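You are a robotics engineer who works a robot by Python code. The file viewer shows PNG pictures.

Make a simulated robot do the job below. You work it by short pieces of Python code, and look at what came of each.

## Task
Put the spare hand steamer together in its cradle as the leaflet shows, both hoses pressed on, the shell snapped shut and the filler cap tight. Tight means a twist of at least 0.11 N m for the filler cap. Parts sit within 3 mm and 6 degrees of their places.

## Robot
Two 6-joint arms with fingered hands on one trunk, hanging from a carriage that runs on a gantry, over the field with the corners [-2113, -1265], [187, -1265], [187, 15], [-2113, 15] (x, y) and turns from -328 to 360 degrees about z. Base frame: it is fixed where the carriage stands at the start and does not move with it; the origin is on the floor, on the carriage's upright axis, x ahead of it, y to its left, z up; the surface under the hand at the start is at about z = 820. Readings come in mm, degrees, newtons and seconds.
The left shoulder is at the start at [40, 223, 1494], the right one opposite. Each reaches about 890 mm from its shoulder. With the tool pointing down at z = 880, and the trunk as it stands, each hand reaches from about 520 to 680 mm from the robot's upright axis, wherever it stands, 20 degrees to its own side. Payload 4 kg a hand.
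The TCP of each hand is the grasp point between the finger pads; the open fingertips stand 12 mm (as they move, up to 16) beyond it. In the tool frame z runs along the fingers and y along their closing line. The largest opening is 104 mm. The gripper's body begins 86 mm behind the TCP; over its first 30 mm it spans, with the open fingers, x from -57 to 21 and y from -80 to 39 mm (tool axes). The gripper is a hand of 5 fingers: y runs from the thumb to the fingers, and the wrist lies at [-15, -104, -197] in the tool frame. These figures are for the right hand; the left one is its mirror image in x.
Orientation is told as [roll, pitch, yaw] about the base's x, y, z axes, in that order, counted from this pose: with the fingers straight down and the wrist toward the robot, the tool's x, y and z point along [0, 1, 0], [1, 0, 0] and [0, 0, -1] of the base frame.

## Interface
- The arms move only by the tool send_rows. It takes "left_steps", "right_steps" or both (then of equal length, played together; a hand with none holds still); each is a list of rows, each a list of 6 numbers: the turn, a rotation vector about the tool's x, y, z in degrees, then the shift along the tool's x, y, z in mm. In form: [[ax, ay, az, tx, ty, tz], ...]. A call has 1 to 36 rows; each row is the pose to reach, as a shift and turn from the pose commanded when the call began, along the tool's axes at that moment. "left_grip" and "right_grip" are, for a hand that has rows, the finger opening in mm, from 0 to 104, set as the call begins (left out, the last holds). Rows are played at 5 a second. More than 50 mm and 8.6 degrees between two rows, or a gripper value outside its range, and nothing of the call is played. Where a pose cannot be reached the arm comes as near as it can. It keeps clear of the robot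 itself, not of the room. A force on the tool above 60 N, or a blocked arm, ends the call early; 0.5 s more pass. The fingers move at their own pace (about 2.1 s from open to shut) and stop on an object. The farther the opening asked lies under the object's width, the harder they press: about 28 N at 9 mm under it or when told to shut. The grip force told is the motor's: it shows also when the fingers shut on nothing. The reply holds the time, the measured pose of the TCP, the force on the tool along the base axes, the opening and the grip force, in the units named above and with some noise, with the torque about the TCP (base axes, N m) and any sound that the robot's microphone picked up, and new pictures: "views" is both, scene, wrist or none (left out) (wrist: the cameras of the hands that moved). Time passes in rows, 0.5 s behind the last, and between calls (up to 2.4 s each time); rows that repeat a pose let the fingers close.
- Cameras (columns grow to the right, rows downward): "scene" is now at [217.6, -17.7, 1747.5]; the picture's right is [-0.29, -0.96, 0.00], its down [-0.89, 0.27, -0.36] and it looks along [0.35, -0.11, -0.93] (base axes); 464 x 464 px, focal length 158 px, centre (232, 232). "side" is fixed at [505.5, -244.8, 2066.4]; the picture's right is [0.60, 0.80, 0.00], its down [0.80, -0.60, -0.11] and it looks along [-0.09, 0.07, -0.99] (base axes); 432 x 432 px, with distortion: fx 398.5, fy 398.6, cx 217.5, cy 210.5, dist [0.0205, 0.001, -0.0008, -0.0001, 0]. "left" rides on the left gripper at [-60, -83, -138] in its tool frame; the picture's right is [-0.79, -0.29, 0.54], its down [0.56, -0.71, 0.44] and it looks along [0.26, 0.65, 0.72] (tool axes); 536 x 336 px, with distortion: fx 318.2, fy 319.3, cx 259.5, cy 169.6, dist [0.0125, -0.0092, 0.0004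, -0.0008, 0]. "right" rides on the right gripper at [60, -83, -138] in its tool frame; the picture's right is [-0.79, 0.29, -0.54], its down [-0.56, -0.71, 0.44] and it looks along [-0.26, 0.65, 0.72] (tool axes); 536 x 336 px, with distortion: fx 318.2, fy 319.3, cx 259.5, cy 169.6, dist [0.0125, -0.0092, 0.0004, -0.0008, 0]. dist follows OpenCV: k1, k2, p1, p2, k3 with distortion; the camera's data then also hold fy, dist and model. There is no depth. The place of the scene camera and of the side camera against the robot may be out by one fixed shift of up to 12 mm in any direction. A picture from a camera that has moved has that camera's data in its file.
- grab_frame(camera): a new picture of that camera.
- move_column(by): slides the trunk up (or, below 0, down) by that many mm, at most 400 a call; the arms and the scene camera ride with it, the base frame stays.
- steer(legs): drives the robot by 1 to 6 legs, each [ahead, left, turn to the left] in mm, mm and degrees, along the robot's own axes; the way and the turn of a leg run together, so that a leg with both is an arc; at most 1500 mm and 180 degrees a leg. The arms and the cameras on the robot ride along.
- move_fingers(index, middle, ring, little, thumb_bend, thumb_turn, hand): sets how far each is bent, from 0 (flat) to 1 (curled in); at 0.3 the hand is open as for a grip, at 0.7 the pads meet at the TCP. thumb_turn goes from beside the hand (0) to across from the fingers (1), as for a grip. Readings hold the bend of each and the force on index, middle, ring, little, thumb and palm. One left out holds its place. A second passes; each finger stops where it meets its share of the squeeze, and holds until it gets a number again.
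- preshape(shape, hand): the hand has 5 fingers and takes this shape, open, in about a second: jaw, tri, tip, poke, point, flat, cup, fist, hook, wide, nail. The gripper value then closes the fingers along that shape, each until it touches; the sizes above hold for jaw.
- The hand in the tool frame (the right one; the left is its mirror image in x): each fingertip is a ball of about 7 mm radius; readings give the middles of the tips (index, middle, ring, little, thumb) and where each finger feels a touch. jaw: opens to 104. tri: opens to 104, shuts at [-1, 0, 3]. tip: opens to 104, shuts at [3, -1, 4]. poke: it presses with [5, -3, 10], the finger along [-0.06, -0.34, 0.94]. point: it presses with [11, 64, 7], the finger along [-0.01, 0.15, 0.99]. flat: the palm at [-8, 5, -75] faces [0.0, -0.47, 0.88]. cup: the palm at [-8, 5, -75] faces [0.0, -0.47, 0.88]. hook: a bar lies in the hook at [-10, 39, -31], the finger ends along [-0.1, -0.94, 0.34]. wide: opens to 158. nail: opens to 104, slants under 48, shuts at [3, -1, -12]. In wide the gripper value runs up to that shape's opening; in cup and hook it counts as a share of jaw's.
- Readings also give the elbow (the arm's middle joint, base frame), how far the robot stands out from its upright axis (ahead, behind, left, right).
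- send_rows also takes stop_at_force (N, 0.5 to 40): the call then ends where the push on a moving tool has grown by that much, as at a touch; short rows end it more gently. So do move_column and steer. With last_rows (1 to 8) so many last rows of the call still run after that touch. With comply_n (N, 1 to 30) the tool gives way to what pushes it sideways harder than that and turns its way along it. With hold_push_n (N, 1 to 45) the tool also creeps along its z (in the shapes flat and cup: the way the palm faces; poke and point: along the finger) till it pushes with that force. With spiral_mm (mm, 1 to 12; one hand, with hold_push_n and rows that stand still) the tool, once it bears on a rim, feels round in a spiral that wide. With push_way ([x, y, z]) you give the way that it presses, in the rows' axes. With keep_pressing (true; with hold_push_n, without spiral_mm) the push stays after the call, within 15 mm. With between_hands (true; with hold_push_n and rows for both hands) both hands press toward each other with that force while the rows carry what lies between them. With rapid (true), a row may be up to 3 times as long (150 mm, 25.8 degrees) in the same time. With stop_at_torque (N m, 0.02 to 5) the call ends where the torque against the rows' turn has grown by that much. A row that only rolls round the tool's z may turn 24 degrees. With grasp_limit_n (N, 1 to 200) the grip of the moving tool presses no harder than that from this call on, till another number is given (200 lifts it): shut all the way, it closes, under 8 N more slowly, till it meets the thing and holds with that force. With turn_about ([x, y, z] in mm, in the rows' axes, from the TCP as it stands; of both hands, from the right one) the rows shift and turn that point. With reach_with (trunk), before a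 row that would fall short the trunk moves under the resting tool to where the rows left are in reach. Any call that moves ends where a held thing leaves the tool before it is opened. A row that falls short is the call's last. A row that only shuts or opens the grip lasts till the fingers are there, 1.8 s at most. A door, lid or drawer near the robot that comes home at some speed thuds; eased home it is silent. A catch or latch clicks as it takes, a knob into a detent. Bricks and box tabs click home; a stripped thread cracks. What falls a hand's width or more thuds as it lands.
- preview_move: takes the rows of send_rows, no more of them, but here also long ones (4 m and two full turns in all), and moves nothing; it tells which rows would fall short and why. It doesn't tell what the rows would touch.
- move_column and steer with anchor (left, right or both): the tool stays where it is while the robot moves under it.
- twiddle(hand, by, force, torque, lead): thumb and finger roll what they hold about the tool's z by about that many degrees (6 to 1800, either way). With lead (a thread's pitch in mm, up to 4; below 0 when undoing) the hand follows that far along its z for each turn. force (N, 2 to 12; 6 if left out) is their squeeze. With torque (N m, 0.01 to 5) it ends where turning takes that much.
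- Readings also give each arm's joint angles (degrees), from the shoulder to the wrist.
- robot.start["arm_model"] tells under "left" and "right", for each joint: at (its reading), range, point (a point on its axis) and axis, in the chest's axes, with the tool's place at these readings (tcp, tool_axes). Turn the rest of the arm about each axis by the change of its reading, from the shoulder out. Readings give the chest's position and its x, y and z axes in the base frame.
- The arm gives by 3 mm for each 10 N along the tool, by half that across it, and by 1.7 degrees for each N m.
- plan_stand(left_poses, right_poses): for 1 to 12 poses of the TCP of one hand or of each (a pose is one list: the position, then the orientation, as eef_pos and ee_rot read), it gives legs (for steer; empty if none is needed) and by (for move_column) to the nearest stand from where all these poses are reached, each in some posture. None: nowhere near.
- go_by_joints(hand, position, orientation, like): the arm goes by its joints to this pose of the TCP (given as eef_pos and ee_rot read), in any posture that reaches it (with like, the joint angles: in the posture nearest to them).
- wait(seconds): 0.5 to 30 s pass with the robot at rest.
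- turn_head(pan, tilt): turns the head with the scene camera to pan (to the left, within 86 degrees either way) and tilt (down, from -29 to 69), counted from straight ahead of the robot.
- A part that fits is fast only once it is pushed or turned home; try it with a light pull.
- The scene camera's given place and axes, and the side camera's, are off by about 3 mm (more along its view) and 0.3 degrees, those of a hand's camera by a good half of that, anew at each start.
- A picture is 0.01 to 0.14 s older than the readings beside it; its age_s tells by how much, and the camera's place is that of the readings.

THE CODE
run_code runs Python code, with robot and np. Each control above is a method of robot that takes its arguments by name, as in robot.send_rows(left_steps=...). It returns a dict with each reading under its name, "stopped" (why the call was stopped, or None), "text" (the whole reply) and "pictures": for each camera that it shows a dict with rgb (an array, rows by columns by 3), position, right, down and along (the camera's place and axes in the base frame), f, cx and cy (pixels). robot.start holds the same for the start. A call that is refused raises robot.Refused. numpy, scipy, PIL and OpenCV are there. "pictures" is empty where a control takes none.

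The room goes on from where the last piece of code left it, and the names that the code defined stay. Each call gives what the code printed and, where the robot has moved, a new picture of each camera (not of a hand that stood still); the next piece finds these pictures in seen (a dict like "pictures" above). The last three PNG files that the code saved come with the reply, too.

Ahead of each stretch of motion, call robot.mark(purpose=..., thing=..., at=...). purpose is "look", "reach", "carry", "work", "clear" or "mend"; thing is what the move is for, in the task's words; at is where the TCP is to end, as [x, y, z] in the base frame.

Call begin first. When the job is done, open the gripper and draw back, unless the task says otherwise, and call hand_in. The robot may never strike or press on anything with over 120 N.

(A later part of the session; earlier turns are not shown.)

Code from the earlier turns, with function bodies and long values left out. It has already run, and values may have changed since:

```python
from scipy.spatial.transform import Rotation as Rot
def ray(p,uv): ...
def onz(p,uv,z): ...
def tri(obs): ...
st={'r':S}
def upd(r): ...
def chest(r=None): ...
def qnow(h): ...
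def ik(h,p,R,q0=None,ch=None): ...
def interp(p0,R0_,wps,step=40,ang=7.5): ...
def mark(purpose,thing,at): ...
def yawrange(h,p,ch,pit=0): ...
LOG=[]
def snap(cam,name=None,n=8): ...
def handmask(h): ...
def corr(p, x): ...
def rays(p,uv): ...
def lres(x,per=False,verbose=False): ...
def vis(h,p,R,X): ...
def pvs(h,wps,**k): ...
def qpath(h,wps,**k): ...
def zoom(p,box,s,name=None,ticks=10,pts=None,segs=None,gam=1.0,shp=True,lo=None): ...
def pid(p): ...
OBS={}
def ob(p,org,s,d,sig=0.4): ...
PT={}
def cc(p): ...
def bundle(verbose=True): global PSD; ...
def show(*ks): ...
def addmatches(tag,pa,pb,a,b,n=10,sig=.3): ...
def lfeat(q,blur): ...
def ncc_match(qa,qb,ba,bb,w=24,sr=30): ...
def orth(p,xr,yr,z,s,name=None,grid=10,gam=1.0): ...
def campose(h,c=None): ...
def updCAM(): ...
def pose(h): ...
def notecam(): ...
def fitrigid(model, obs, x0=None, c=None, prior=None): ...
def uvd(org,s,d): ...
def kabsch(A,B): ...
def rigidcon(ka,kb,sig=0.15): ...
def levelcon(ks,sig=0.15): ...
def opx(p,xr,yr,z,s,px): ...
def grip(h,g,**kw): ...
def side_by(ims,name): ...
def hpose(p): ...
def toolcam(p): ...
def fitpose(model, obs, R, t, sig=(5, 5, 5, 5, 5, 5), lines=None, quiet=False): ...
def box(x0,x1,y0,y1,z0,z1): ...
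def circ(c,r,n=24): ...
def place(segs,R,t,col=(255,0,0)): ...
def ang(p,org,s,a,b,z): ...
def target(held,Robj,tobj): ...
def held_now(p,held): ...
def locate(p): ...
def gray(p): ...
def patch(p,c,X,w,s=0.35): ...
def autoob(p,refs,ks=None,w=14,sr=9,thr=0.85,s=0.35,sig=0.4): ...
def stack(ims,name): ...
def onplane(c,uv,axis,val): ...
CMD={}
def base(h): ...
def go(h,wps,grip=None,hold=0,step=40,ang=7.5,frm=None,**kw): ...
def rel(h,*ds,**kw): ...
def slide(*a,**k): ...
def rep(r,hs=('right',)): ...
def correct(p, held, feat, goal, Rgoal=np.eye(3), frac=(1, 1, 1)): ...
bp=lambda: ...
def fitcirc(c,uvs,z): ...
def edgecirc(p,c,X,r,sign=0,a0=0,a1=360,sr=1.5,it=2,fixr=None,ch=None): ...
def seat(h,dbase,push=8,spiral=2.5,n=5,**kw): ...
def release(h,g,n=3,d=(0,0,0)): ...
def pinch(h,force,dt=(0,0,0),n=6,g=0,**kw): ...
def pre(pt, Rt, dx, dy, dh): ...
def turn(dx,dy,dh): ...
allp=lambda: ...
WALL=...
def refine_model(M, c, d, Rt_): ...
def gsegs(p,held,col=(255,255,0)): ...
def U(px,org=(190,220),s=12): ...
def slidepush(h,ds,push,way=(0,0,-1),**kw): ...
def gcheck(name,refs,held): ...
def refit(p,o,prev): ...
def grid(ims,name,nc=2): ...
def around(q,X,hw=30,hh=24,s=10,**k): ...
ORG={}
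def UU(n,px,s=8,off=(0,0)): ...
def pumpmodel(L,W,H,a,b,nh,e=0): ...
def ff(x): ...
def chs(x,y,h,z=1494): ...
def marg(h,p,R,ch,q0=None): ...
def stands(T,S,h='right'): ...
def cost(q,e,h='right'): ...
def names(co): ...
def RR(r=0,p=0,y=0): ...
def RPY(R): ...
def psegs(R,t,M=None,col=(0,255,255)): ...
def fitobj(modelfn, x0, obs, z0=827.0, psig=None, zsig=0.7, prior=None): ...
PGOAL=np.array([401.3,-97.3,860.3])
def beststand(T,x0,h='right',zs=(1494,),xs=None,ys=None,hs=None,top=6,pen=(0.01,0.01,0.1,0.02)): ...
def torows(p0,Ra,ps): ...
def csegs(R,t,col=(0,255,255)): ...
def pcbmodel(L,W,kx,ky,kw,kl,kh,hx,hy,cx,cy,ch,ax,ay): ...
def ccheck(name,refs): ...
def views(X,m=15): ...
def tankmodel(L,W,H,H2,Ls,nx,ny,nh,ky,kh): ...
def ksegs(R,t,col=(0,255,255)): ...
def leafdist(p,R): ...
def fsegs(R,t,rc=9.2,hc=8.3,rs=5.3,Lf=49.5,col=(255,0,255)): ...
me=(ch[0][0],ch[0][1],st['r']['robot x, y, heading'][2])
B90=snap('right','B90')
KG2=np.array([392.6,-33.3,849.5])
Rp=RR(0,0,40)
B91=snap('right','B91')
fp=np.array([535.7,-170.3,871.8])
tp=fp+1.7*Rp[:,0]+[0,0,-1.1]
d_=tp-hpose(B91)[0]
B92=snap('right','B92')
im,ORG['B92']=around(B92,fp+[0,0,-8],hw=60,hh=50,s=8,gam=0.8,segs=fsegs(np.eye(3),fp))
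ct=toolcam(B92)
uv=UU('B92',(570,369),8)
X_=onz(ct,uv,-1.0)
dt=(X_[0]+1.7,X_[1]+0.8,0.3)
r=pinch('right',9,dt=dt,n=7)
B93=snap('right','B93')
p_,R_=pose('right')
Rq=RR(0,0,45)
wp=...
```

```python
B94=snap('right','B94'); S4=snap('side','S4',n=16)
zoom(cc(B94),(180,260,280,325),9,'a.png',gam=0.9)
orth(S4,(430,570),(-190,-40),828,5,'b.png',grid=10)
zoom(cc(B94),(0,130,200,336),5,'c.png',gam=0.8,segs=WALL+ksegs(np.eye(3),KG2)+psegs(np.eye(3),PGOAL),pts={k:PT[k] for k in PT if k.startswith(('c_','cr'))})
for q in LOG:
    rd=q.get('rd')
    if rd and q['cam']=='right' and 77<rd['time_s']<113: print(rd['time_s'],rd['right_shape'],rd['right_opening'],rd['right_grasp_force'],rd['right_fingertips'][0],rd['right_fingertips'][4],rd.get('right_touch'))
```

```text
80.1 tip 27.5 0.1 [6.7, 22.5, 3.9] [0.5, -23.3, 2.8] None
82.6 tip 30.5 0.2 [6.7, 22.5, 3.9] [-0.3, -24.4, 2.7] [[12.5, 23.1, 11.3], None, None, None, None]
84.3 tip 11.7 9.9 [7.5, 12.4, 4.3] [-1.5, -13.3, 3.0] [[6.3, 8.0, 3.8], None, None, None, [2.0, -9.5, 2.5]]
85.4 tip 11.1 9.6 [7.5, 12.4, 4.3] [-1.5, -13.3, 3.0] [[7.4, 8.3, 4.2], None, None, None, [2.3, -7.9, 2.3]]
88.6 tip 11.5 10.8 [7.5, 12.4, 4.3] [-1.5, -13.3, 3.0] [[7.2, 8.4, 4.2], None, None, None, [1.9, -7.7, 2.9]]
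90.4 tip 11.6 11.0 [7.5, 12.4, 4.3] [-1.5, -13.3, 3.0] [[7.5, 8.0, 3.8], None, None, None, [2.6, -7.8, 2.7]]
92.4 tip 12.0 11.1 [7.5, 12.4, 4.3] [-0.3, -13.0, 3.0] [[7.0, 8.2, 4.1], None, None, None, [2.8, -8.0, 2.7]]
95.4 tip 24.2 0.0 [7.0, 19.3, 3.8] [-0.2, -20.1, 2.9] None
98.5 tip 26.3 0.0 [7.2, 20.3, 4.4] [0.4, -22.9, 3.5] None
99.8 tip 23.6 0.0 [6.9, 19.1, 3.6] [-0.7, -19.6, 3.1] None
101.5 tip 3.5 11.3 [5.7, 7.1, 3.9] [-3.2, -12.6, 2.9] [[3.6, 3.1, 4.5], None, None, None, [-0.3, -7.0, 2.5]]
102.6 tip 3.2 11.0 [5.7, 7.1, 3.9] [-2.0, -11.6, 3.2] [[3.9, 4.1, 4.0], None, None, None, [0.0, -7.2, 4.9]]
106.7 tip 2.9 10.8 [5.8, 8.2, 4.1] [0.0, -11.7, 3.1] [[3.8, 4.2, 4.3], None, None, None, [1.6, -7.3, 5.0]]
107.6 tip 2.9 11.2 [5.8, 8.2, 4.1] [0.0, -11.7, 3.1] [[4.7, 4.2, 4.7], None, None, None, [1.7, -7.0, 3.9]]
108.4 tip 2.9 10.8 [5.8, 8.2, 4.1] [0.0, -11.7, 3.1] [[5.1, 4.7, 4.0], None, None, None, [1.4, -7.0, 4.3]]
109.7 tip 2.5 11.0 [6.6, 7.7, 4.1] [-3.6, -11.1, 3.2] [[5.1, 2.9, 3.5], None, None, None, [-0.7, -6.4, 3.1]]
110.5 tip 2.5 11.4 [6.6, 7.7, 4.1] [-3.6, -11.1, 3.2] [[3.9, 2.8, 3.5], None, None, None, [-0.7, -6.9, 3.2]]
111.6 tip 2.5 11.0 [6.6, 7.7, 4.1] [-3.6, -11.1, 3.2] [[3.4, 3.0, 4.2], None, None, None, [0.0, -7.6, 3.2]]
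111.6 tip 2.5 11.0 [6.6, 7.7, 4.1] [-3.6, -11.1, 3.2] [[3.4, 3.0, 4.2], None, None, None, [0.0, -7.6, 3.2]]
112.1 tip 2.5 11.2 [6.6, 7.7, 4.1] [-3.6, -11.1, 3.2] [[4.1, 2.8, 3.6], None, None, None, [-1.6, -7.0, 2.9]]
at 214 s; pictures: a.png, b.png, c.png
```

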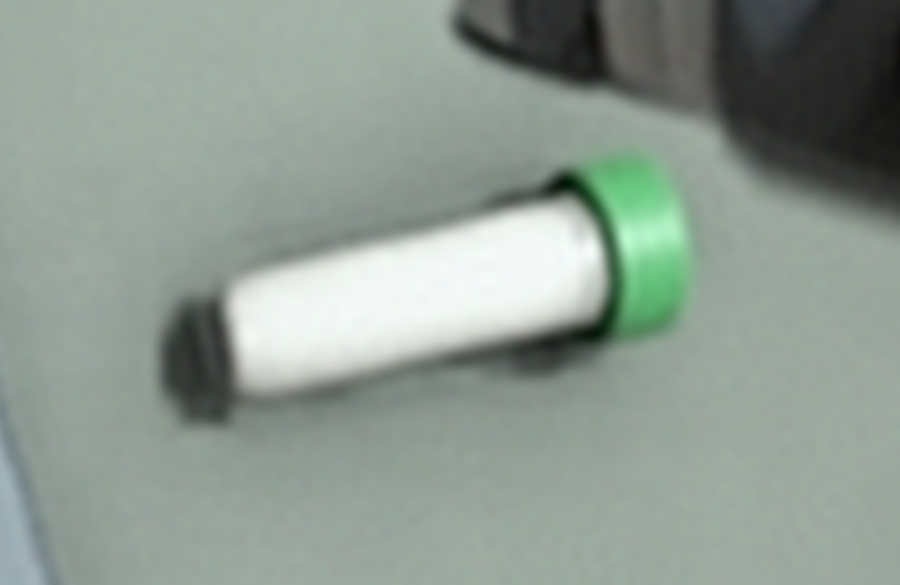

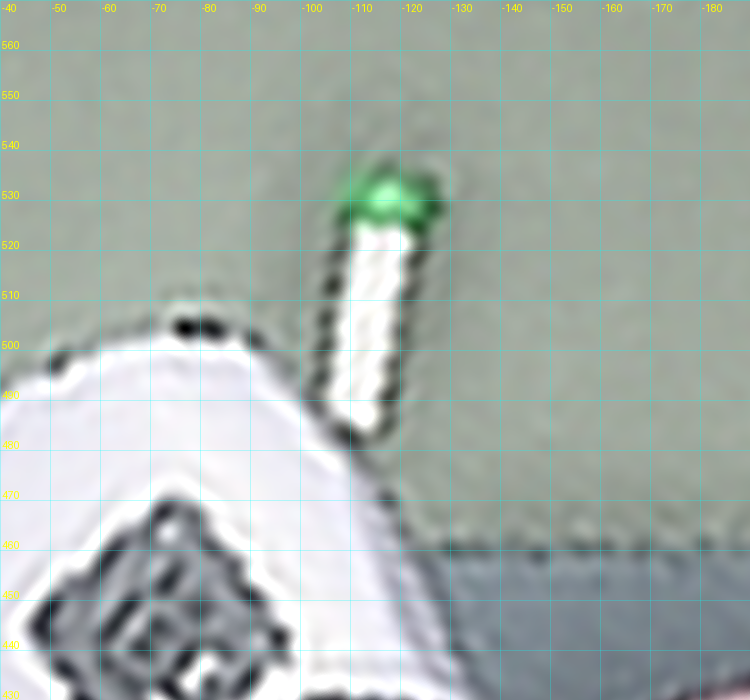

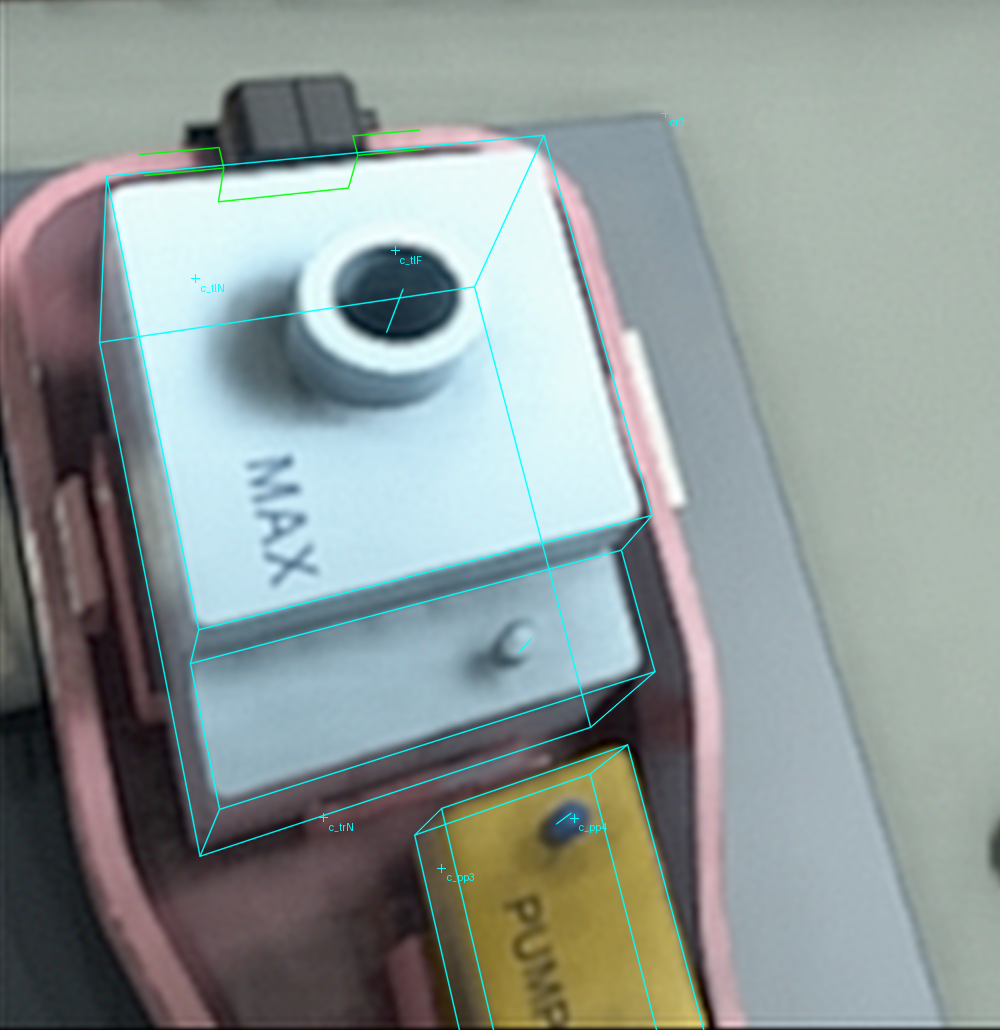

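```python
ob(B94,(0,130),5,{'k_neck':(397,292),'k_uTN':(108,186),'k_uTF':(538,145),'k_uHF':(642,514),'k_sHF':(646,667),'k_sHN':(217,803),'k_n1':(518,637),'cr3':(665,113)})
for k in ('k_neck','k_uTN','k_uTF','k_uHF','k_sHF','k_sHN','k_n1','cr3'):
    print(k,tri([(cc(q),OBS[(q['id'],k)][0]) for q in (B90,B94)]))
B95=snap('right','B95',n=2); print(np.abs(B95['rgb'].astype(float)-B94['rgb'])[270:315,190:270].mean(), st['r']['time_s'])
c=cc(B94)
tipF=onz(c,np.array([180,260])+np.array([200,360])/9,821.7+5.4); capF=onz(c,np.array([180,260])+np.array([590,255])/9,821.7+9.2); print(tipF,capF,np.linalg.norm(tipF-capF))
```

```text
k_neck (array([392.11, -22.12, 914.23]), [array([-0.,  0.]), array([ 0., -0.])])
k_uTN (array([368.82,   2.56, 899.28]), [array([-0.1,  0.4]), array([ 0.3, -0.3])])
k_uTF (array([416.67,   2.7 , 898.77]), [array([-0.1,  0.3]), array([ 0.2, -0.2])])
k_uHF (array([416.85, -51.01, 898.55]), [array([-0.1,  0.6]), array([ 0.4, -0.6])])
k_sHF (array([416.8 , -67.91, 882.71]), [array([-0. ,  0.2]), array([ 0.1, -0.2])])
k_sHN (array([368.85, -67.98, 882.49]), [array([-0.1,  0.4]), array([ 0.3, -0.4])])
k_n1 (array([401.02, -60.67, 890.34]), [array([-0. ,  0.2]), array([ 0.1, -0.2])])
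cr3 (array([460.69,  38.23, 833.95]), [array([-0. ,  0.1]), array([ 0.1, -0.1])])
1.8721296296296297 206.5
[ 484.05 -110.75  827.1 ] [ 528.44 -117.41  830.9 ] 45.043846679375974
at 216 s; pictures: none, as the robot has not moved
```

```python
B96=snap('right','B96')
side_by([zoom(B94,(190,270,270,315),7,gam=0.9),zoom(B96,(190,270,270,315),7,gam=0.9)],'a.png')
NECK=np.array([392.5,-22.0,913.5])
def filtframe(tipF,capF):
    a=(capF-tipF)/np.linalg.norm(capF-tipF); w=np.cross([0,0,1],a); w/=np.linalg.norm(w); up=np.cross(a,w)
    return np.c_[w,up,a] if np.linalg.det(np.c_[w,up,a])>0 else np.c_[-w,up,a]   # filter frame: z along the axis to the cap
Rf=filtframe(tipF,capF); az=np.degrees(np.arctan2(Rf[1,2],Rf[0,2])); print(az)
SK=16.0
def leanpinch(yaw,lean,skew=SK):  # pinch line level at heading yaw; the hand leans about it
    return RR(lean,0,yaw)@Rot.from_euler('z',skew,degrees=True).as_matrix()
Rp=leanpinch(az-90,-30); u=np.array([np.sin(np.radians(SK)),np.cos(np.radians(SK)),0]); print('pinch line',(Rp@u).round(2),RPY(Rp))
PC=np.array([3.2,0,3.4])
G=capF-7.7*Rf[:,2]; pp=G-Rp@PC; print(pp)
FH=(Rp.T@Rf,Rp.T@(capF-pp))
for psi in (-20,0,20,45):
    Rq=leanpinch(psi,55.2); print(psi,(Rq@FH[0])[:,2].round(2))
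    pq=NECK+[0,0,14]-Rq@FH[1]
    stands({'in':(pq,Rq),'high':(pq+[0,0,40],Rq)},[me])
for S_ in [me,(0,0,25),(40,0,15)]:
  for k,(p,R) in {'pick':(pp,Rp),'over':(pp+[0,0,60],Rp)}.items():
    q,e=ik('right',p,R,np.array([0,20,70,0,-70,120.]),chs(*S_)); print(S_[2],k,q.round(0),round(e,1))
```

```text
-8.538860738848108
pinch line [-0.15 -0.99 -0.  ] [ -29.03   -7.92 -112.48]
[ 520.03 -115.26  834.73]
-20 [-0. -0.  1.]
(np.float64(-13.5), np.float64(-1.7), 40.1)
    in [-39.   5.  92. -78. -13. 171.] 4.9
    high [-43.   3. 102. -63. -15. 153.] 0.0
0 [ 0. -0.  1.]
(np.float64(-13.5), np.float64(-1.7), 40.1)
    in [-39.   9. 104.  15. -11.  70.] 0.0
    high [-42.  10. 112.   8. -15.  78.] 0.0
20 [ 0. -0.  1.]
(np.float64(-13.5), np.float64(-1.7), 40.1)
    in [-36.  24. 106.  63. -21.  28.] 0.0
    high [-40.  27. 114.  52. -21.  41.] 0.0
45 [ 0. -0.  1.]
(np.float64(-13.5), np.float64(-1.7), 40.1)
    in [-26.  34.  97.  90. -42.  -2.] 0.0
    high [-31.  39. 106.  88. -38.   7.] 0.0
40.1 pick [ 36.  13.  11.   1. -94. 132.] 29.7
40.1 over [  40.   14.   11.    1. -104.  130.] 2.3
25 pick [ 42.   1.   8. -11. -91. 133.] 49.5
25 over [  46.    1.    8.  -11. -100.  131.] 23.2
15 pick [ 42.  -8.   7. -19. -90. 134.] 50.2
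15 over [  46.   -8.    7.  -18. -100.  132.] 23.8
at 220 s; pictures: a.png
```

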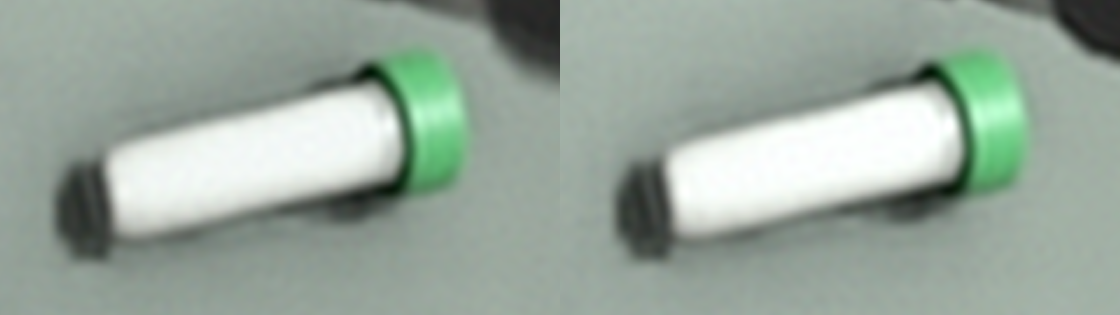

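```python
Rp=leanpinch(az+90,28); print('pinch line',(Rp@u).round(2),RPY(Rp),'lean dir',-Rp[:,2].round(2))
pp=G-Rp@PC; print(pp)
FH=(Rp.T@Rf,Rp.T@(capF-pp))
for k,(p,R) in {'pick':(pp,Rp),'over':(pp+[0,0,60],Rp)}.items():
    q,e=ik('right',p,R,np.array([0,30,70,60,-70,-60.]),chest()); print(k,q.round(0),round(e,1), leafdist(p,R))
for psi in (60,75,90,105,120,140):
    Rq=leanpinch(psi,-57.2)
    pq=NECK+[0,0,14]-Rq@FH[1]
    print(psi,(Rq@FH[0])[:,2].round(2),[ (lambda a:(a[0].round(0).tolist(),round(a[1],1)))(ik('right',p,Rq,np.array([-20,10,100,30,-30,-40.]),chest())) for p in (pq,pq+[0,0,40])])
```

```text
pinch line [0.15 0.99 0.  ] [27.07  7.44 67.25] lean dir [ 0.46 -0.07  0.88]
[ 524.98 -117.78  831.81]
pick [  8.  32.  48.  79. -67. -58.] 0.0 [120, 113, 114, 113, 154, 155, 168, 82]
over [ -3.  39.  71.  82. -67. -43.] 0.0 [138, 139, 144, 143, 183, 185, 198, 112]
60 [-0.  0.  1.] [([-33.0, -7.0, 84.0, -123.0, -36.0, 75.0], np.float64(0.0)), ([-36.0, -9.0, 94.0, -118.0, -33.0, 66.0], np.float64(0.0))]
75 [-0.  0.  1.] [([-39.0, -7.0, 110.0, 78.0, 15.0, -137.0], np.float64(0.0)), ([-42.0, -3.0, 119.0, 103.0, 16.0, -159.0], np.float64(0.0))]
90 [-0.  0.  1.] [([-39.0, -7.0, 98.0, 1.0, 13.0, -64.0], np.float64(0.0)), ([-42.0, -8.0, 107.0, -5.0, 8.0, -59.0], np.float64(0.0))]
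105 [-0. -0.  1.] [([-41.0, 17.0, 111.0, 112.0, -5.0, -157.0], np.float64(10.5)), ([-45.0, 18.0, 119.0, 100.0, -3.0, -146.0], np.float64(1.3))]
120 [-0. -0.  1.] [([-39.0, 28.0, 105.0, 130.0, -20.0, -171.0], np.float64(6.4)), ([-43.0, 34.0, 113.0, 135.0, -14.0, -171.0], np.float64(3.4))]
140 [-0. -0.  1.] [([-33.0, 35.0, 97.0, 128.0, -41.0, -170.0], np.float64(0.0)), ([-38.0, 41.0, 106.0, 132.0, -34.0, -168.0], np.float64(0.0))]
at 220 s; pictures: none, as the robot has not moved
```

```python
def chain(h,poses,ch,q0,show=False):
    q=np.array(q0,float); out=[]; p0,Ra=poses[0]
    for p,R in [poses[0]]+interp(p0,Ra,poses[1:],40,7.5):
        q,e=ik(h,p,R,q,ch); out.append(np.r_[q,e])
        if show: print('  ',p.round(),q.round(),round(e,1))
    o=np.array(out); return o
Rp=leanpinch(az-90,-30); pp=G-Rp@PC; FH=(Rp.T@Rf,Rp.T@(capF-pp)); print(leafdist(pp,Rp))
for S_ in [(70,8,40),(100,8,40),(130,8,40),(100,8,50)]:
  for psi in (25,45):
    Rq=leanpinch(psi,55.2); pq=NECK+[0,0,14]-Rq@FH[1]
    o=chain('right',[(pp,Rp),(pp+[0,0,60],Rp),(np.array([470,-80,990.]),leanpinch((az-90+psi)/2+10,5)),(pq+[0,0,45],Rq),(pq,Rq)],chs(*S_),[0,20,70,0,-70,120.])
    print(S_,psi,'first',o[0].round(0),'last',o[-1].round(0),'min roll',o[:,1].min().round(),'pitch',o[:,4].min().round(),o[:,4].max().round(),'elbow',o[:,2].max().round(),'err',o[:,6].max().round(1),'jump',np.abs(np.diff(o[:,:6],axis=0)).max().round())
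```

```text
[101, 86, 70, 56, 60, 60, -3, 35]
(70, 8, 40) 25 first [  21.   11.   34.    5. -108.  135.    0.] last [-45.  21. 111.  69. -21.  15.   0.] min roll -12.0 pitch -114.0 -21.0 elbow 127.0 err 47.0 jump 28.0
(70, 8, 40) 45 first [  21.   11.   34.    5. -108.  135.    0.] last [-38.  29. 107.  84. -37.  -2.   0.] min roll -10.0 pitch -114.0 -32.0 elbow 128.0 err 46.0 jump 28.0
(100, 8, 40) 25 first [  13.    9.   47.    6. -113.  137.    0.] last [-48.  17. 113.  68. -21.  11.   0.] min roll -17.0 pitch -114.0 -21.0 elbow 128.0 err 55.3 jump 45.0
(100, 8, 40) 45 first [  13.    9.   47.    6. -113.  137.    0.] last [-41.  27. 109.  82. -37.  -2.   0.] min roll -16.0 pitch -114.0 -32.0 elbow 130.0 err 54.8 jump 44.0
(130, 8, 40) 25 first [   9.    8.   53.    5. -114.  139.    7.] last [-51.  14. 114.  69. -21.   7.   0.] min roll -22.0 pitch -114.0 -21.0 elbow 129.0 err 61.5 jump 56.0
(130, 8, 40) 45 first [   9.    8.   53.    5. -114.  139.    7.] last [-44.  23. 111.  79. -36.  -4.   0.] min roll -22.0 pitch -114.0 -33.0 elbow 131.0 err 61.5 jump 55.0
(100, 8, 50) 25 first [   2.   17.   59.   21. -114.  144.    5.] last [-56.  21. 113.  83.  -8.   4.   0.] min roll -10.0 pitch -114.0 -8.0 elbow 128.0 err 45.9 jump 31.0
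(100, 8, 50) 45 first [   2.   17.   59.   21. -114.  144.    5.] last [-51.  33. 110.  99. -22. -12.   0.] min roll -9.0 pitch -114.0 -16.0 elbow 129.0 err 46.0 jump 32.0
at 220 s; pictures: none, as the robot has not moved
```

```python
ch=chest()
for name,yaw,leans in (('cap at little finger',az+90,(35,20)),('cap at index',az-90,(-10,-18))):
  for ln in leans:
    Rp=leanpinch(yaw,ln); pp=G-Rp@PC; FH=(Rp.T@Rf,Rp.T@(capF-pp))
    q,e=ik('right',pp,Rp,np.array([0,30,70,60,-70,-60.]) if ln>0 else np.array([20,20,40,0,-80,130.]),ch); print(name,ln,'pick',q.round(0),round(e,1))
    tl=-(85.2-ln) if ln>0 else 85.2+ln
    for psi in (range(30,171,15) if ln>0 else range(-30,76,15)):
        Rq=leanpinch(psi,tl); pq=NECK+[0,0,30]-Rq@FH[1]; sols=[]
        for q0 in ([-30,10,100,60,40,-100],[-30,10,100,0,40,-40],[-30,20,100,90,-40,-130],[-30,20,100,70,-40,20],[-30,10,100,-60,-40,20],[-30,10,100,-60,40,120]):
            q,e=ik('right',pq,Rq,np.array(q0,float),ch)
            if e<0.5 and not any(np.abs(q-s).max()<3 for s in sols): sols.append(q)
        print('    ',psi,[s.round(0).astype(int).tolist() for s in sols])
```

```text
cap at little finger 35 pick [ 24.  31.  22.  76. -73. -69.] 3.5
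     30 [[-25, -21, 107, 92, 54, -148], [-23, -19, 83, -101, -57, 59]]
     45 [[-32, -17, 112, 98, 40, -154], [-30, -15, 88, -105, -42, 60]]
     60 [[-37, -8, 116, 109, 29, -161], [-35, -8, 92, -110, -29, 64]]
     75 [[-40, 3, 116, 122, 19, -167], [-39, 3, 95, -120, -18, 77]]
     90 [[-41, -6, 110, 17, -2, -75], [-40, -6, 104, -11, 3, -48], [-40, 16, 99, -142, -10, 105]]
     105 [[-43, 11, 116, 63, -10, -111], [-40, 7, 97, -42, 16, -11]]
     120 [[-39, 17, 92, -51, 28, 0], [-41, 27, 114, 97, -17, -136]]
     135 [[-35, 24, 87, -56, 42, 4], [-37, 36, 108, 113, -30, -148]]
     150 [[-29, 29, 80, -62, 57, 5], [-32, 39, 102, 114, -46, -152]]
     165 [[-21, 31, 72, -69, 73, 4], [-24, 39, 96, 111, -65, -154]]
cap at little finger 20 pick [ -1.  33.  63.  77. -59. -54.] 0.0
     30 [[-18, -17, 70, -113, -69, 64]]
     45 [[-26, -13, 77, -122, -55, 68]]
     60 [[-34, -19, 103, 56, 30, -127], [-32, -7, 83, -131, -42, 76]]
     75 [[-37, -15, 102, 34, 21, -105], [-36, 2, 88, -142, -33, 90]]
     90 [[-39, -8, 96, 0, 22, -69], [-39, 12, 92, -159, -27, 110]]
     105 [[-39, 2, 91, -20, 30, -45]]
     120 [[-37, 12, 85, -33, 40, -31]]
     135 [[-34, 19, 78, -41, 52, -22]]
     150 [[-27, 25, 70, -50, 67, -17]]
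     165 [[-19, 28, 61, -60, 82, -16]]
cap at index -10 pick [ 23.  11.  35.  -4. -97. 145.] 0.0
     -30 [[-40, 2, 105, 85, 18, 18]]
     -15 [[-39, 3, 96, 21, 12, 78]]
     0 [[-36, 11, 84, -20, 24, 119]]
     15 [[-33, 33, 91, 142, -26, -28], [-32, 19, 75, -36, 36, 134]]
     30 [[-27, 35, 86, 128, -40, -18], [-25, 24, 66, -48, 51, 141]]
     45 [[-18, 35, 79, 118, -58, -16], [-16, 27, 56, -59, 66, 142]]
     60 [[-8, 33, 70, 109, -75, -17], [-5, 28, 44, -72, 81, 140]]
     75 [[3, 29, 60, 97, -92, -22], [7, 27, 31, -87, 94, 133]]
cap at index -18 pick [ 36.  12.  10.  -3. -90. 139.] 4.8
     -30 [[-41, 8, 110, 118, 23, -13]]
     -15 [[-42, 19, 108, 126, 12, -17]]
     0 [[-39, 30, 102, 149, -3, -36], [-40, 17, 106, 64, -5, 36], [-38, 11, 90, -26, 13, 121]]
     15 [[-37, 31, 102, 109, -15, -1], [-35, 20, 82, -43, 27, 138]]
     30 [[-31, 36, 96, 113, -32, -8], [-29, 26, 74, -53, 42, 144]]
     45 [[-23, 36, 89, 110, -49, -11], [-20, 29, 65, -63, 58, 144]]
     60 [[-13, 34, 81, 104, -68, -14], [-10, 30, 55, -73, 73, 142]]
     75 [[-3, 30, 72, 95, -85, -19], [0, 29, 45, -86, 87, 136]]
at 220 s; pictures: none, as the robot has not moved
```

```python
Rp=leanpinch(az+90,30); pp=G-Rp@PC; FH=(Rp.T@Rf,Rp.T@(capF-pp))
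Rq=leanpinch(145,-55.2); pq=NECK+[0,0,50]-Rq@FH[1]
o=chain('right',[(pp,Rp),(pp+[0,0,70],Rp),(np.array([460,-70,985.]),leanpinch(120,-15)),(pq+[0,0,12],Rq),(pq,Rq),(pq-[0,0,36],Rq)],chest(),[10,32,45,78,-68,-60.],show=True)
mark('mend','filter',list(map(float,pp.round())))
r=upd(robot.preshape(shape='tip',hand='right')); CMD.clear()
wp=[(pp+[8,0,60],Rp),(pp+[4,0,26],Rp,18)]
print(pvs('right',wp))
r=go('right',wp,grip=26,hold=1,grasp_limit_n=200)
B97=snap('right','B97')
def fseg2(Rf,cu,col=(255,0,255)):
    f=lambda z,r:[Rf@np.array(q)+cu for q in circ([0,0,z],r)]
    return [(f(0,9.2),col),(f(8.3,9.2),col),(f(0,5.4),col),(f(-44.5,5.4),col),([cu,cu-44.5*Rf[:,2]],col)]
im,ORG['B97']=around(B97,capF-15*Rf[:,2],hw=65,hh=50,s=8,gam=0.8,segs=fseg2(Rf,capF)); im.save('a.png'); print(ORG['B97'],hpose(B97)[0],pp)
```

```text
[ 525. -118.  832.] [ 12.  32.  43.  79. -69. -60.] 0.0
   [ 525. -118.  867.] [  3.  36.  60.  81. -70. -49.] 0.0
   [ 525. -118.  902.] [ -2.  40.  71.  83. -70. -42.] 0.0
   [ 517. -112.  912.] [ -7.  42.  80.  83. -66. -43.] 0.0
   [ 509. -106.  922.] [-12.  43.  88.  82. -62. -45.] 0.0
   [ 501. -100.  933.] [-16.  45.  94.  81. -58. -47.] 0.0
   [493. -94. 943.] [-20.  46. 100.  80. -54. -50.] 0.0
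   [484. -88. 954.] [-24.  48. 106.  77. -50. -53.] 0.0
   [476. -82. 964.] [-28.  49. 111.  75. -46. -56.] 0.0
   [468. -76. 975.] [-31.  50. 115.  72. -42. -59.] 0.0
   [460. -70. 985.] [-34.  51. 119.  69. -39. -62.] 0.0
   [450. -63. 983.] [-37.  50. 119.  72. -34. -71.] 0.0
   [441. -57. 981.] [-38.  49. 119.  78. -30. -83.] 0.0
   [431. -50. 980.] [-39.  49. 118.  87. -27. -98.] 0.0
   [422. -43. 978.] [ -40.   49.  117.   99.  -27. -115.] 0.0
   [412. -37. 976.] [ -39.   48.  114.  112.  -28. -133.] 0.0
   [402. -30. 974.] [ -38.   46.  111.  121.  -32. -149.] 0.0
   [393. -23. 972.] [ -37.   44.  107.  127.  -37. -161.] 0.0
   [393. -23. 960.] [ -36.   42.  105.  126.  -39. -162.] 0.0
   [393. -23. 924.] [ -31.   36.   97.  123.  -45. -165.] 0.0
every row is in reach
right t 223.5 p [529.8, -114.3, 856.3] rot [29.1, 8.2, 67.4] F [0.2, 0.5, 0.2] T [-0.01, -0.01, 0.02] open 22.5 gf 0.2 ff [0.1, 0.0, 0.0, 0.1, 0.0, 0.1]
(np.int64(154), np.int64(207)) [ 530.61 -115.13  858.33] [ 525.04 -117.79  831.66]
at 223 s; pictures: scene, right, side, a.png
```

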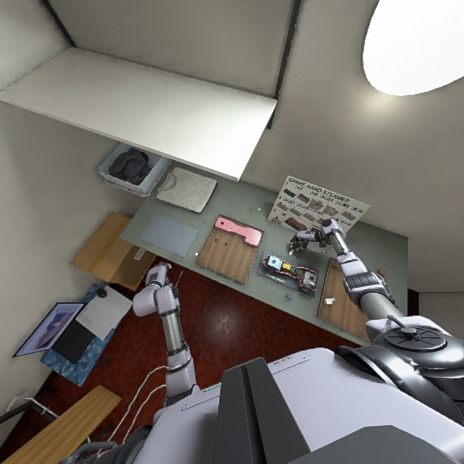

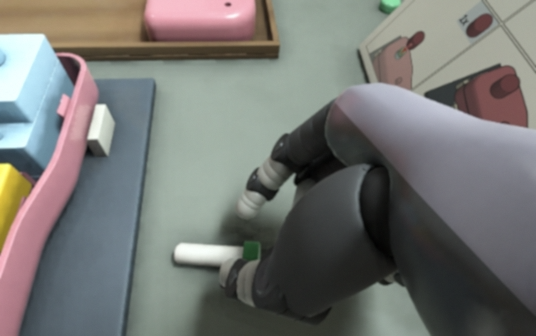

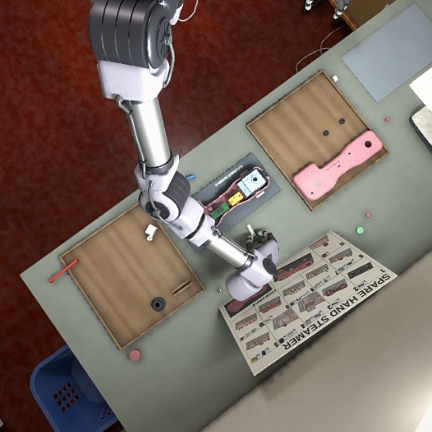

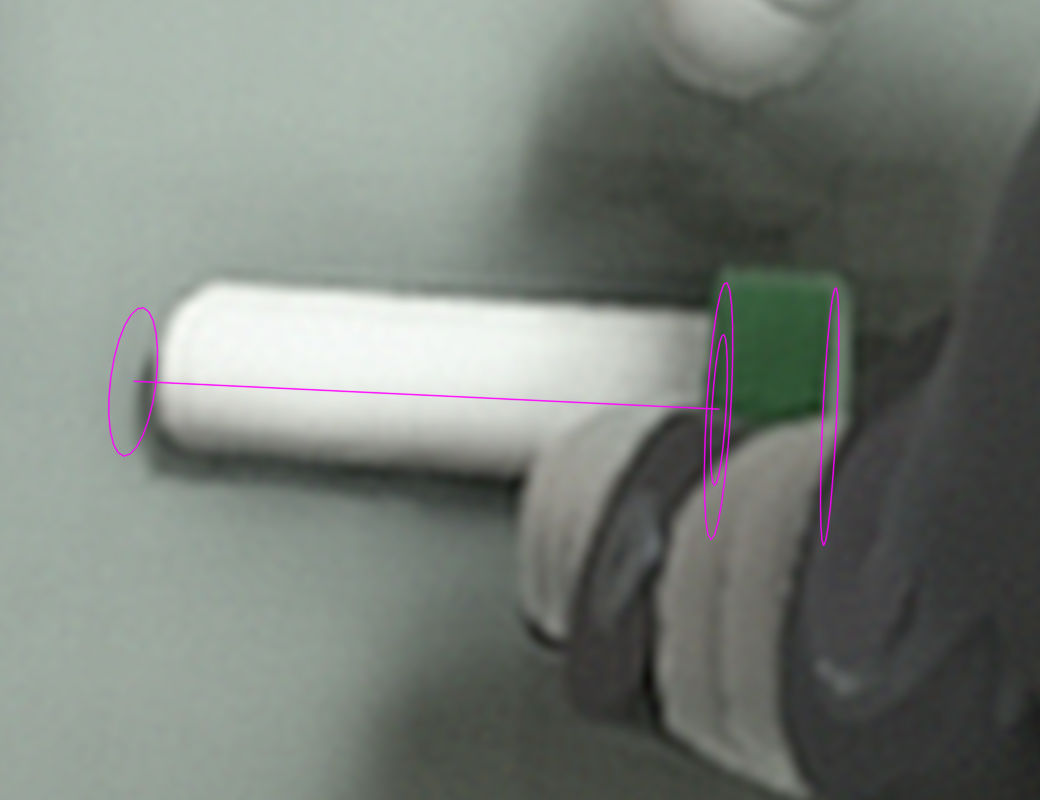

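```python
capF=capF+[0.1,1.1,0]; G=capF-8.0*Rf[:,2]; pp=G-Rp@PC
d_=pp-hpose(B97)[0]; print(d_)
r=rel('right',d_+[1.5,0,11],d_+[0,0,3],d_+[0,0,-2.5],step=14,stop_at_force=2,grip=24)
print(r.get('right_touch'),r['right_fingertips'])
B98=snap('right','B98')
def fseg2(Rf,cu,col=(255,0,255)):
    f=lambda z,r:[Rf@np.array(q)+cu for q in circ([0,0,z],r)]
    return [(f(0,9.2),col),(f(8.3,9.2),col),(f(0,5.8),col),(f(-41.3,5.8),col),([cu,cu-41.3*Rf[:,2]],col)]
im,ORG['B98']=around(B98,capF-15*Rf[:,2],hw=65,hh=50,s=8,gam=0.8,segs=fseg2(Rf,capF)); im.save('a.png'); print(ORG['B98'],hpose(B98)[0],pp)
```

```text
[ -5.77  -1.52 -26.7 ]
STOPPED: stopped in row 4 (right hand): the force on the tool changed by as much as was asked; the commanded pose now l
right t 225.4 p [524.4, -117.9, 832.0] rot [29.1, 8.2, 67.4] F [0.4, 0.0, 1.2] T [0.04, -0.01, 0.02] open 24.2 gf 0.2 ff [0.7, 0.0, 0.0, 0.1, 0.0, 0.1]
[[2.8, 20.6, 12.2], None, None, None, None] [[7.8, 18.4, 3.6], [-9.6, -4.1, -47.3], [-26.0, -7.0, -55.1], [-41.1, -9.4, -62.2], [0.1, -19.9, 2.9]]
(np.int64(163), np.int64(179)) [ 524.02 -120.81  832.72] [ 524.84 -116.65  831.63]
at 225 s; pictures: scene, right, side, a.png
```

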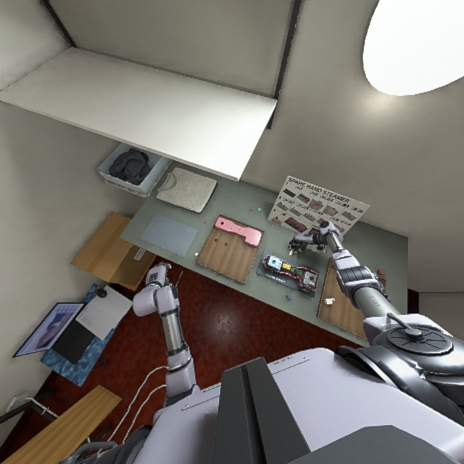

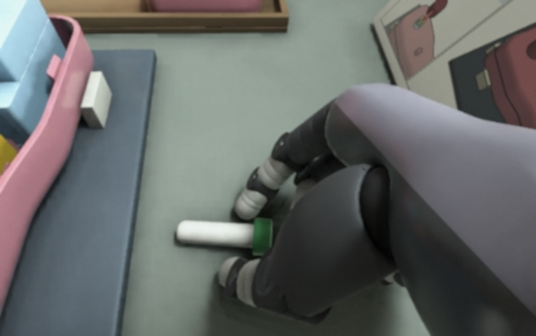

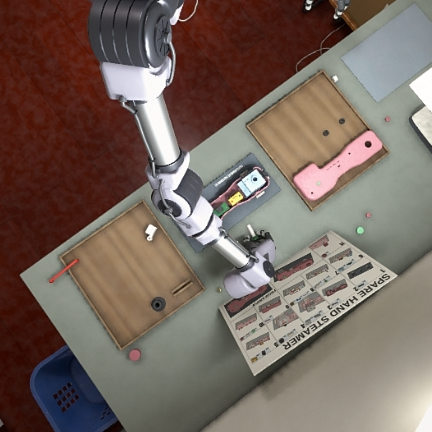

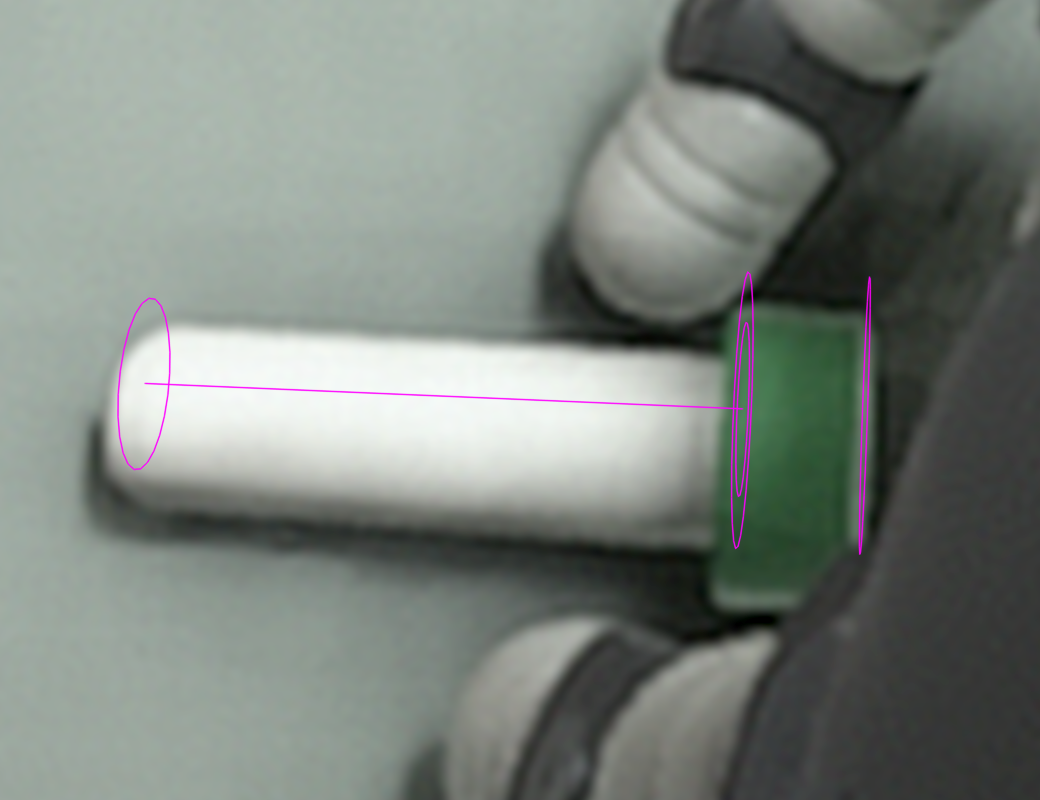

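```python
ct=toolcam(B98); R_=pose('right')[1]; upt=R_.T@np.array([0,0,1.]); idx=np.array([7.0,18.6,3.7])
def onh(c,uv,P0,n):
    v=ray(c,np.array(uv,float)); return c['position']+v*((P0-c['position'])@n)/(v@n)
cu=onh(ct,UU('B98',(724,449),8),idx+upt*(9.6-7),upt); ti=onh(ct,UU('B98',(135,418),8),idx+upt*(6.4-7),upt)
a_=(cu-ti)/np.linalg.norm(cu-ti); print(cu,ti,np.linalg.norm(cu-ti),a_,'angle to pinch line',np.degrees(np.arccos(a_@u)))
Gt=cu-8.0*a_; dt=Gt-np.array([3.2,-0.5,3.3]); print(dt, dt@upt)
dt=dt-upt*(dt@upt)+upt*0.6
r=pinch('right',12,dt=dt,n=7); print(r.get('right_touch'))
B99=snap('right','B99'); zoom(B99,(163,179,293,279),8,'a.png',gam=0.8)
```

```text
[-1.83  1.98 -1.48] [29.69 -6.87 21.22] 39.83517623808611 [-0.79  0.22 -0.57] angle to pinch line 90.26486348847307
[ 1.3   0.7  -0.22] 0.7216536075199301
right t 227.2 p [524.7, -116.7, 832.6] rot [29.1, 8.2, 67.2] F [0.2, 0.0, -0.6] T [-0.01, 0.02, 0.02] open 9.6 gf 11.5 ff [10.2, 0.0, 0.0, 0.0, 9.9, 0.0]
  tips [[6.3, 11.0, 2.5], [-10.0, -2.7, -54.0], [-26.2, -7.2, -62.5], [-42.2, -8.5, -66.9], [-2.2, -9.3, 2.1]]
[[4.3, 6.7, 3.8], None, None, None, [-0.8, -4.3, 3.9]]
at 227 s; pictures: scene, right, side, a.png
```

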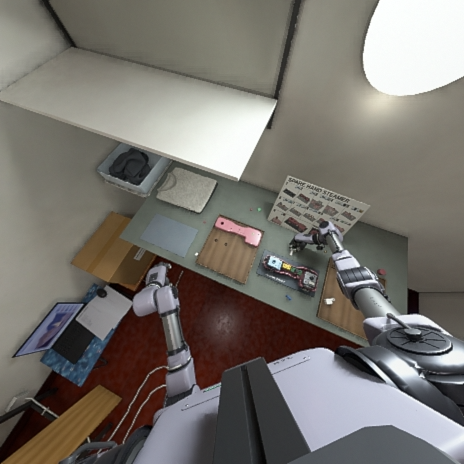

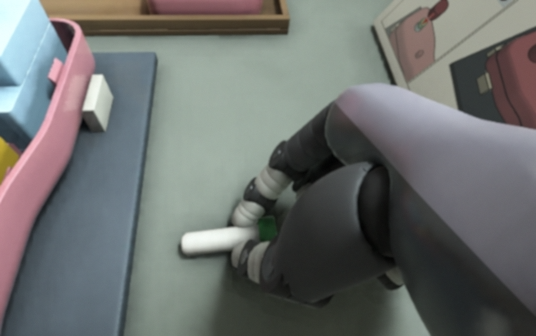

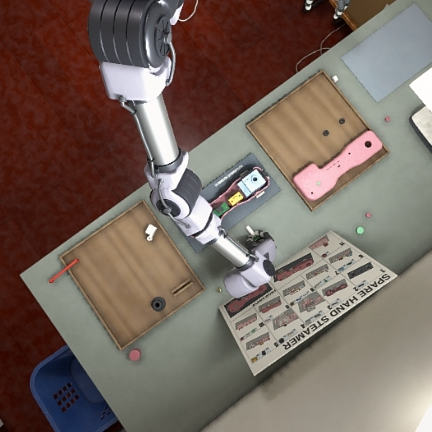

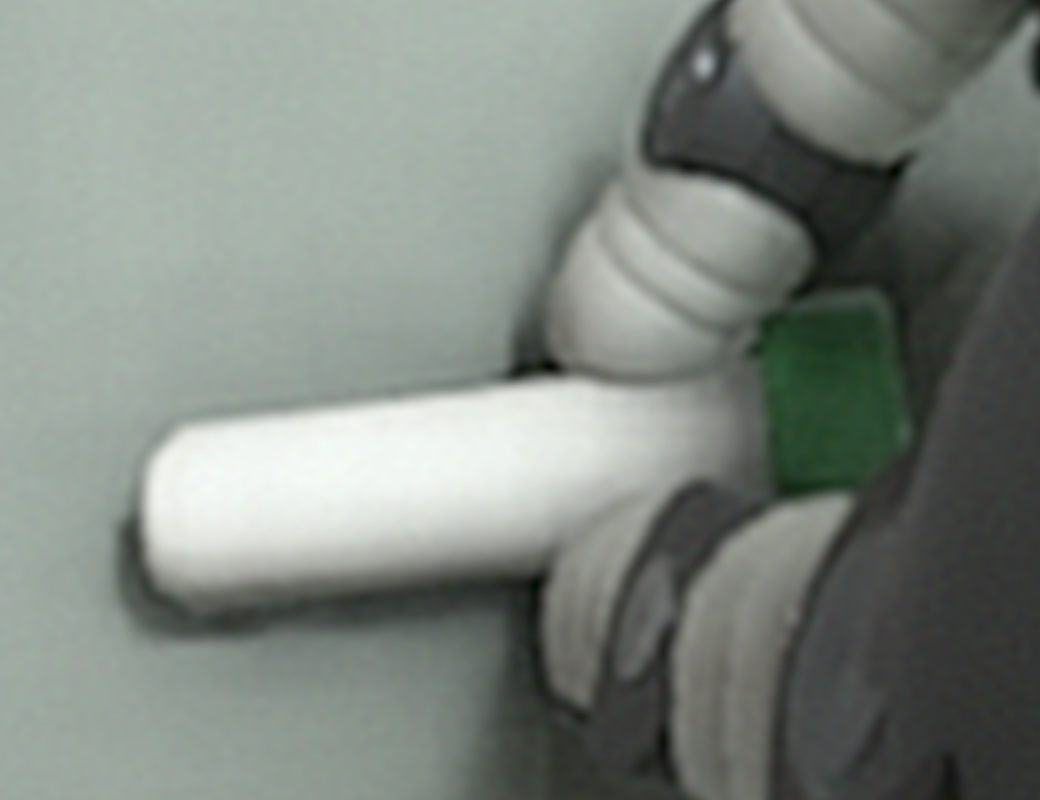

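```python
r=rel('right',(0,0,4),(0,0,10),step=6,hold=4)
print(r.get('right_touch'),r['right_fingertips'])
B100=snap('right','B100'); zoom(B100,(163,179,293,279),8,'a.png',gam=0.8)
```

```text
right t 228.5 p [522.1, -116.2, 841.9] rot [29.2, 8.2, 67.4] F [0.1, -0.2, 0.3] T [-0.01, 0.01, 0.02] open 9.7 gf 11.5 ff [10.9, 0.0, 0.0, 0.1, 10.1, 0.0]
[[4.1, 6.7, 4.3], None, None, None, [0.2, -4.0, 4.4]] [[6.3, 11.0, 2.5], [-10.0, -2.6, -58.8], [-27.1, -5.0, -65.5], [-43.2, -7.3, -71.7], [-1.0, -9.0, 1.7]]
at 229 s; pictures: scene, right, side, a.png
```

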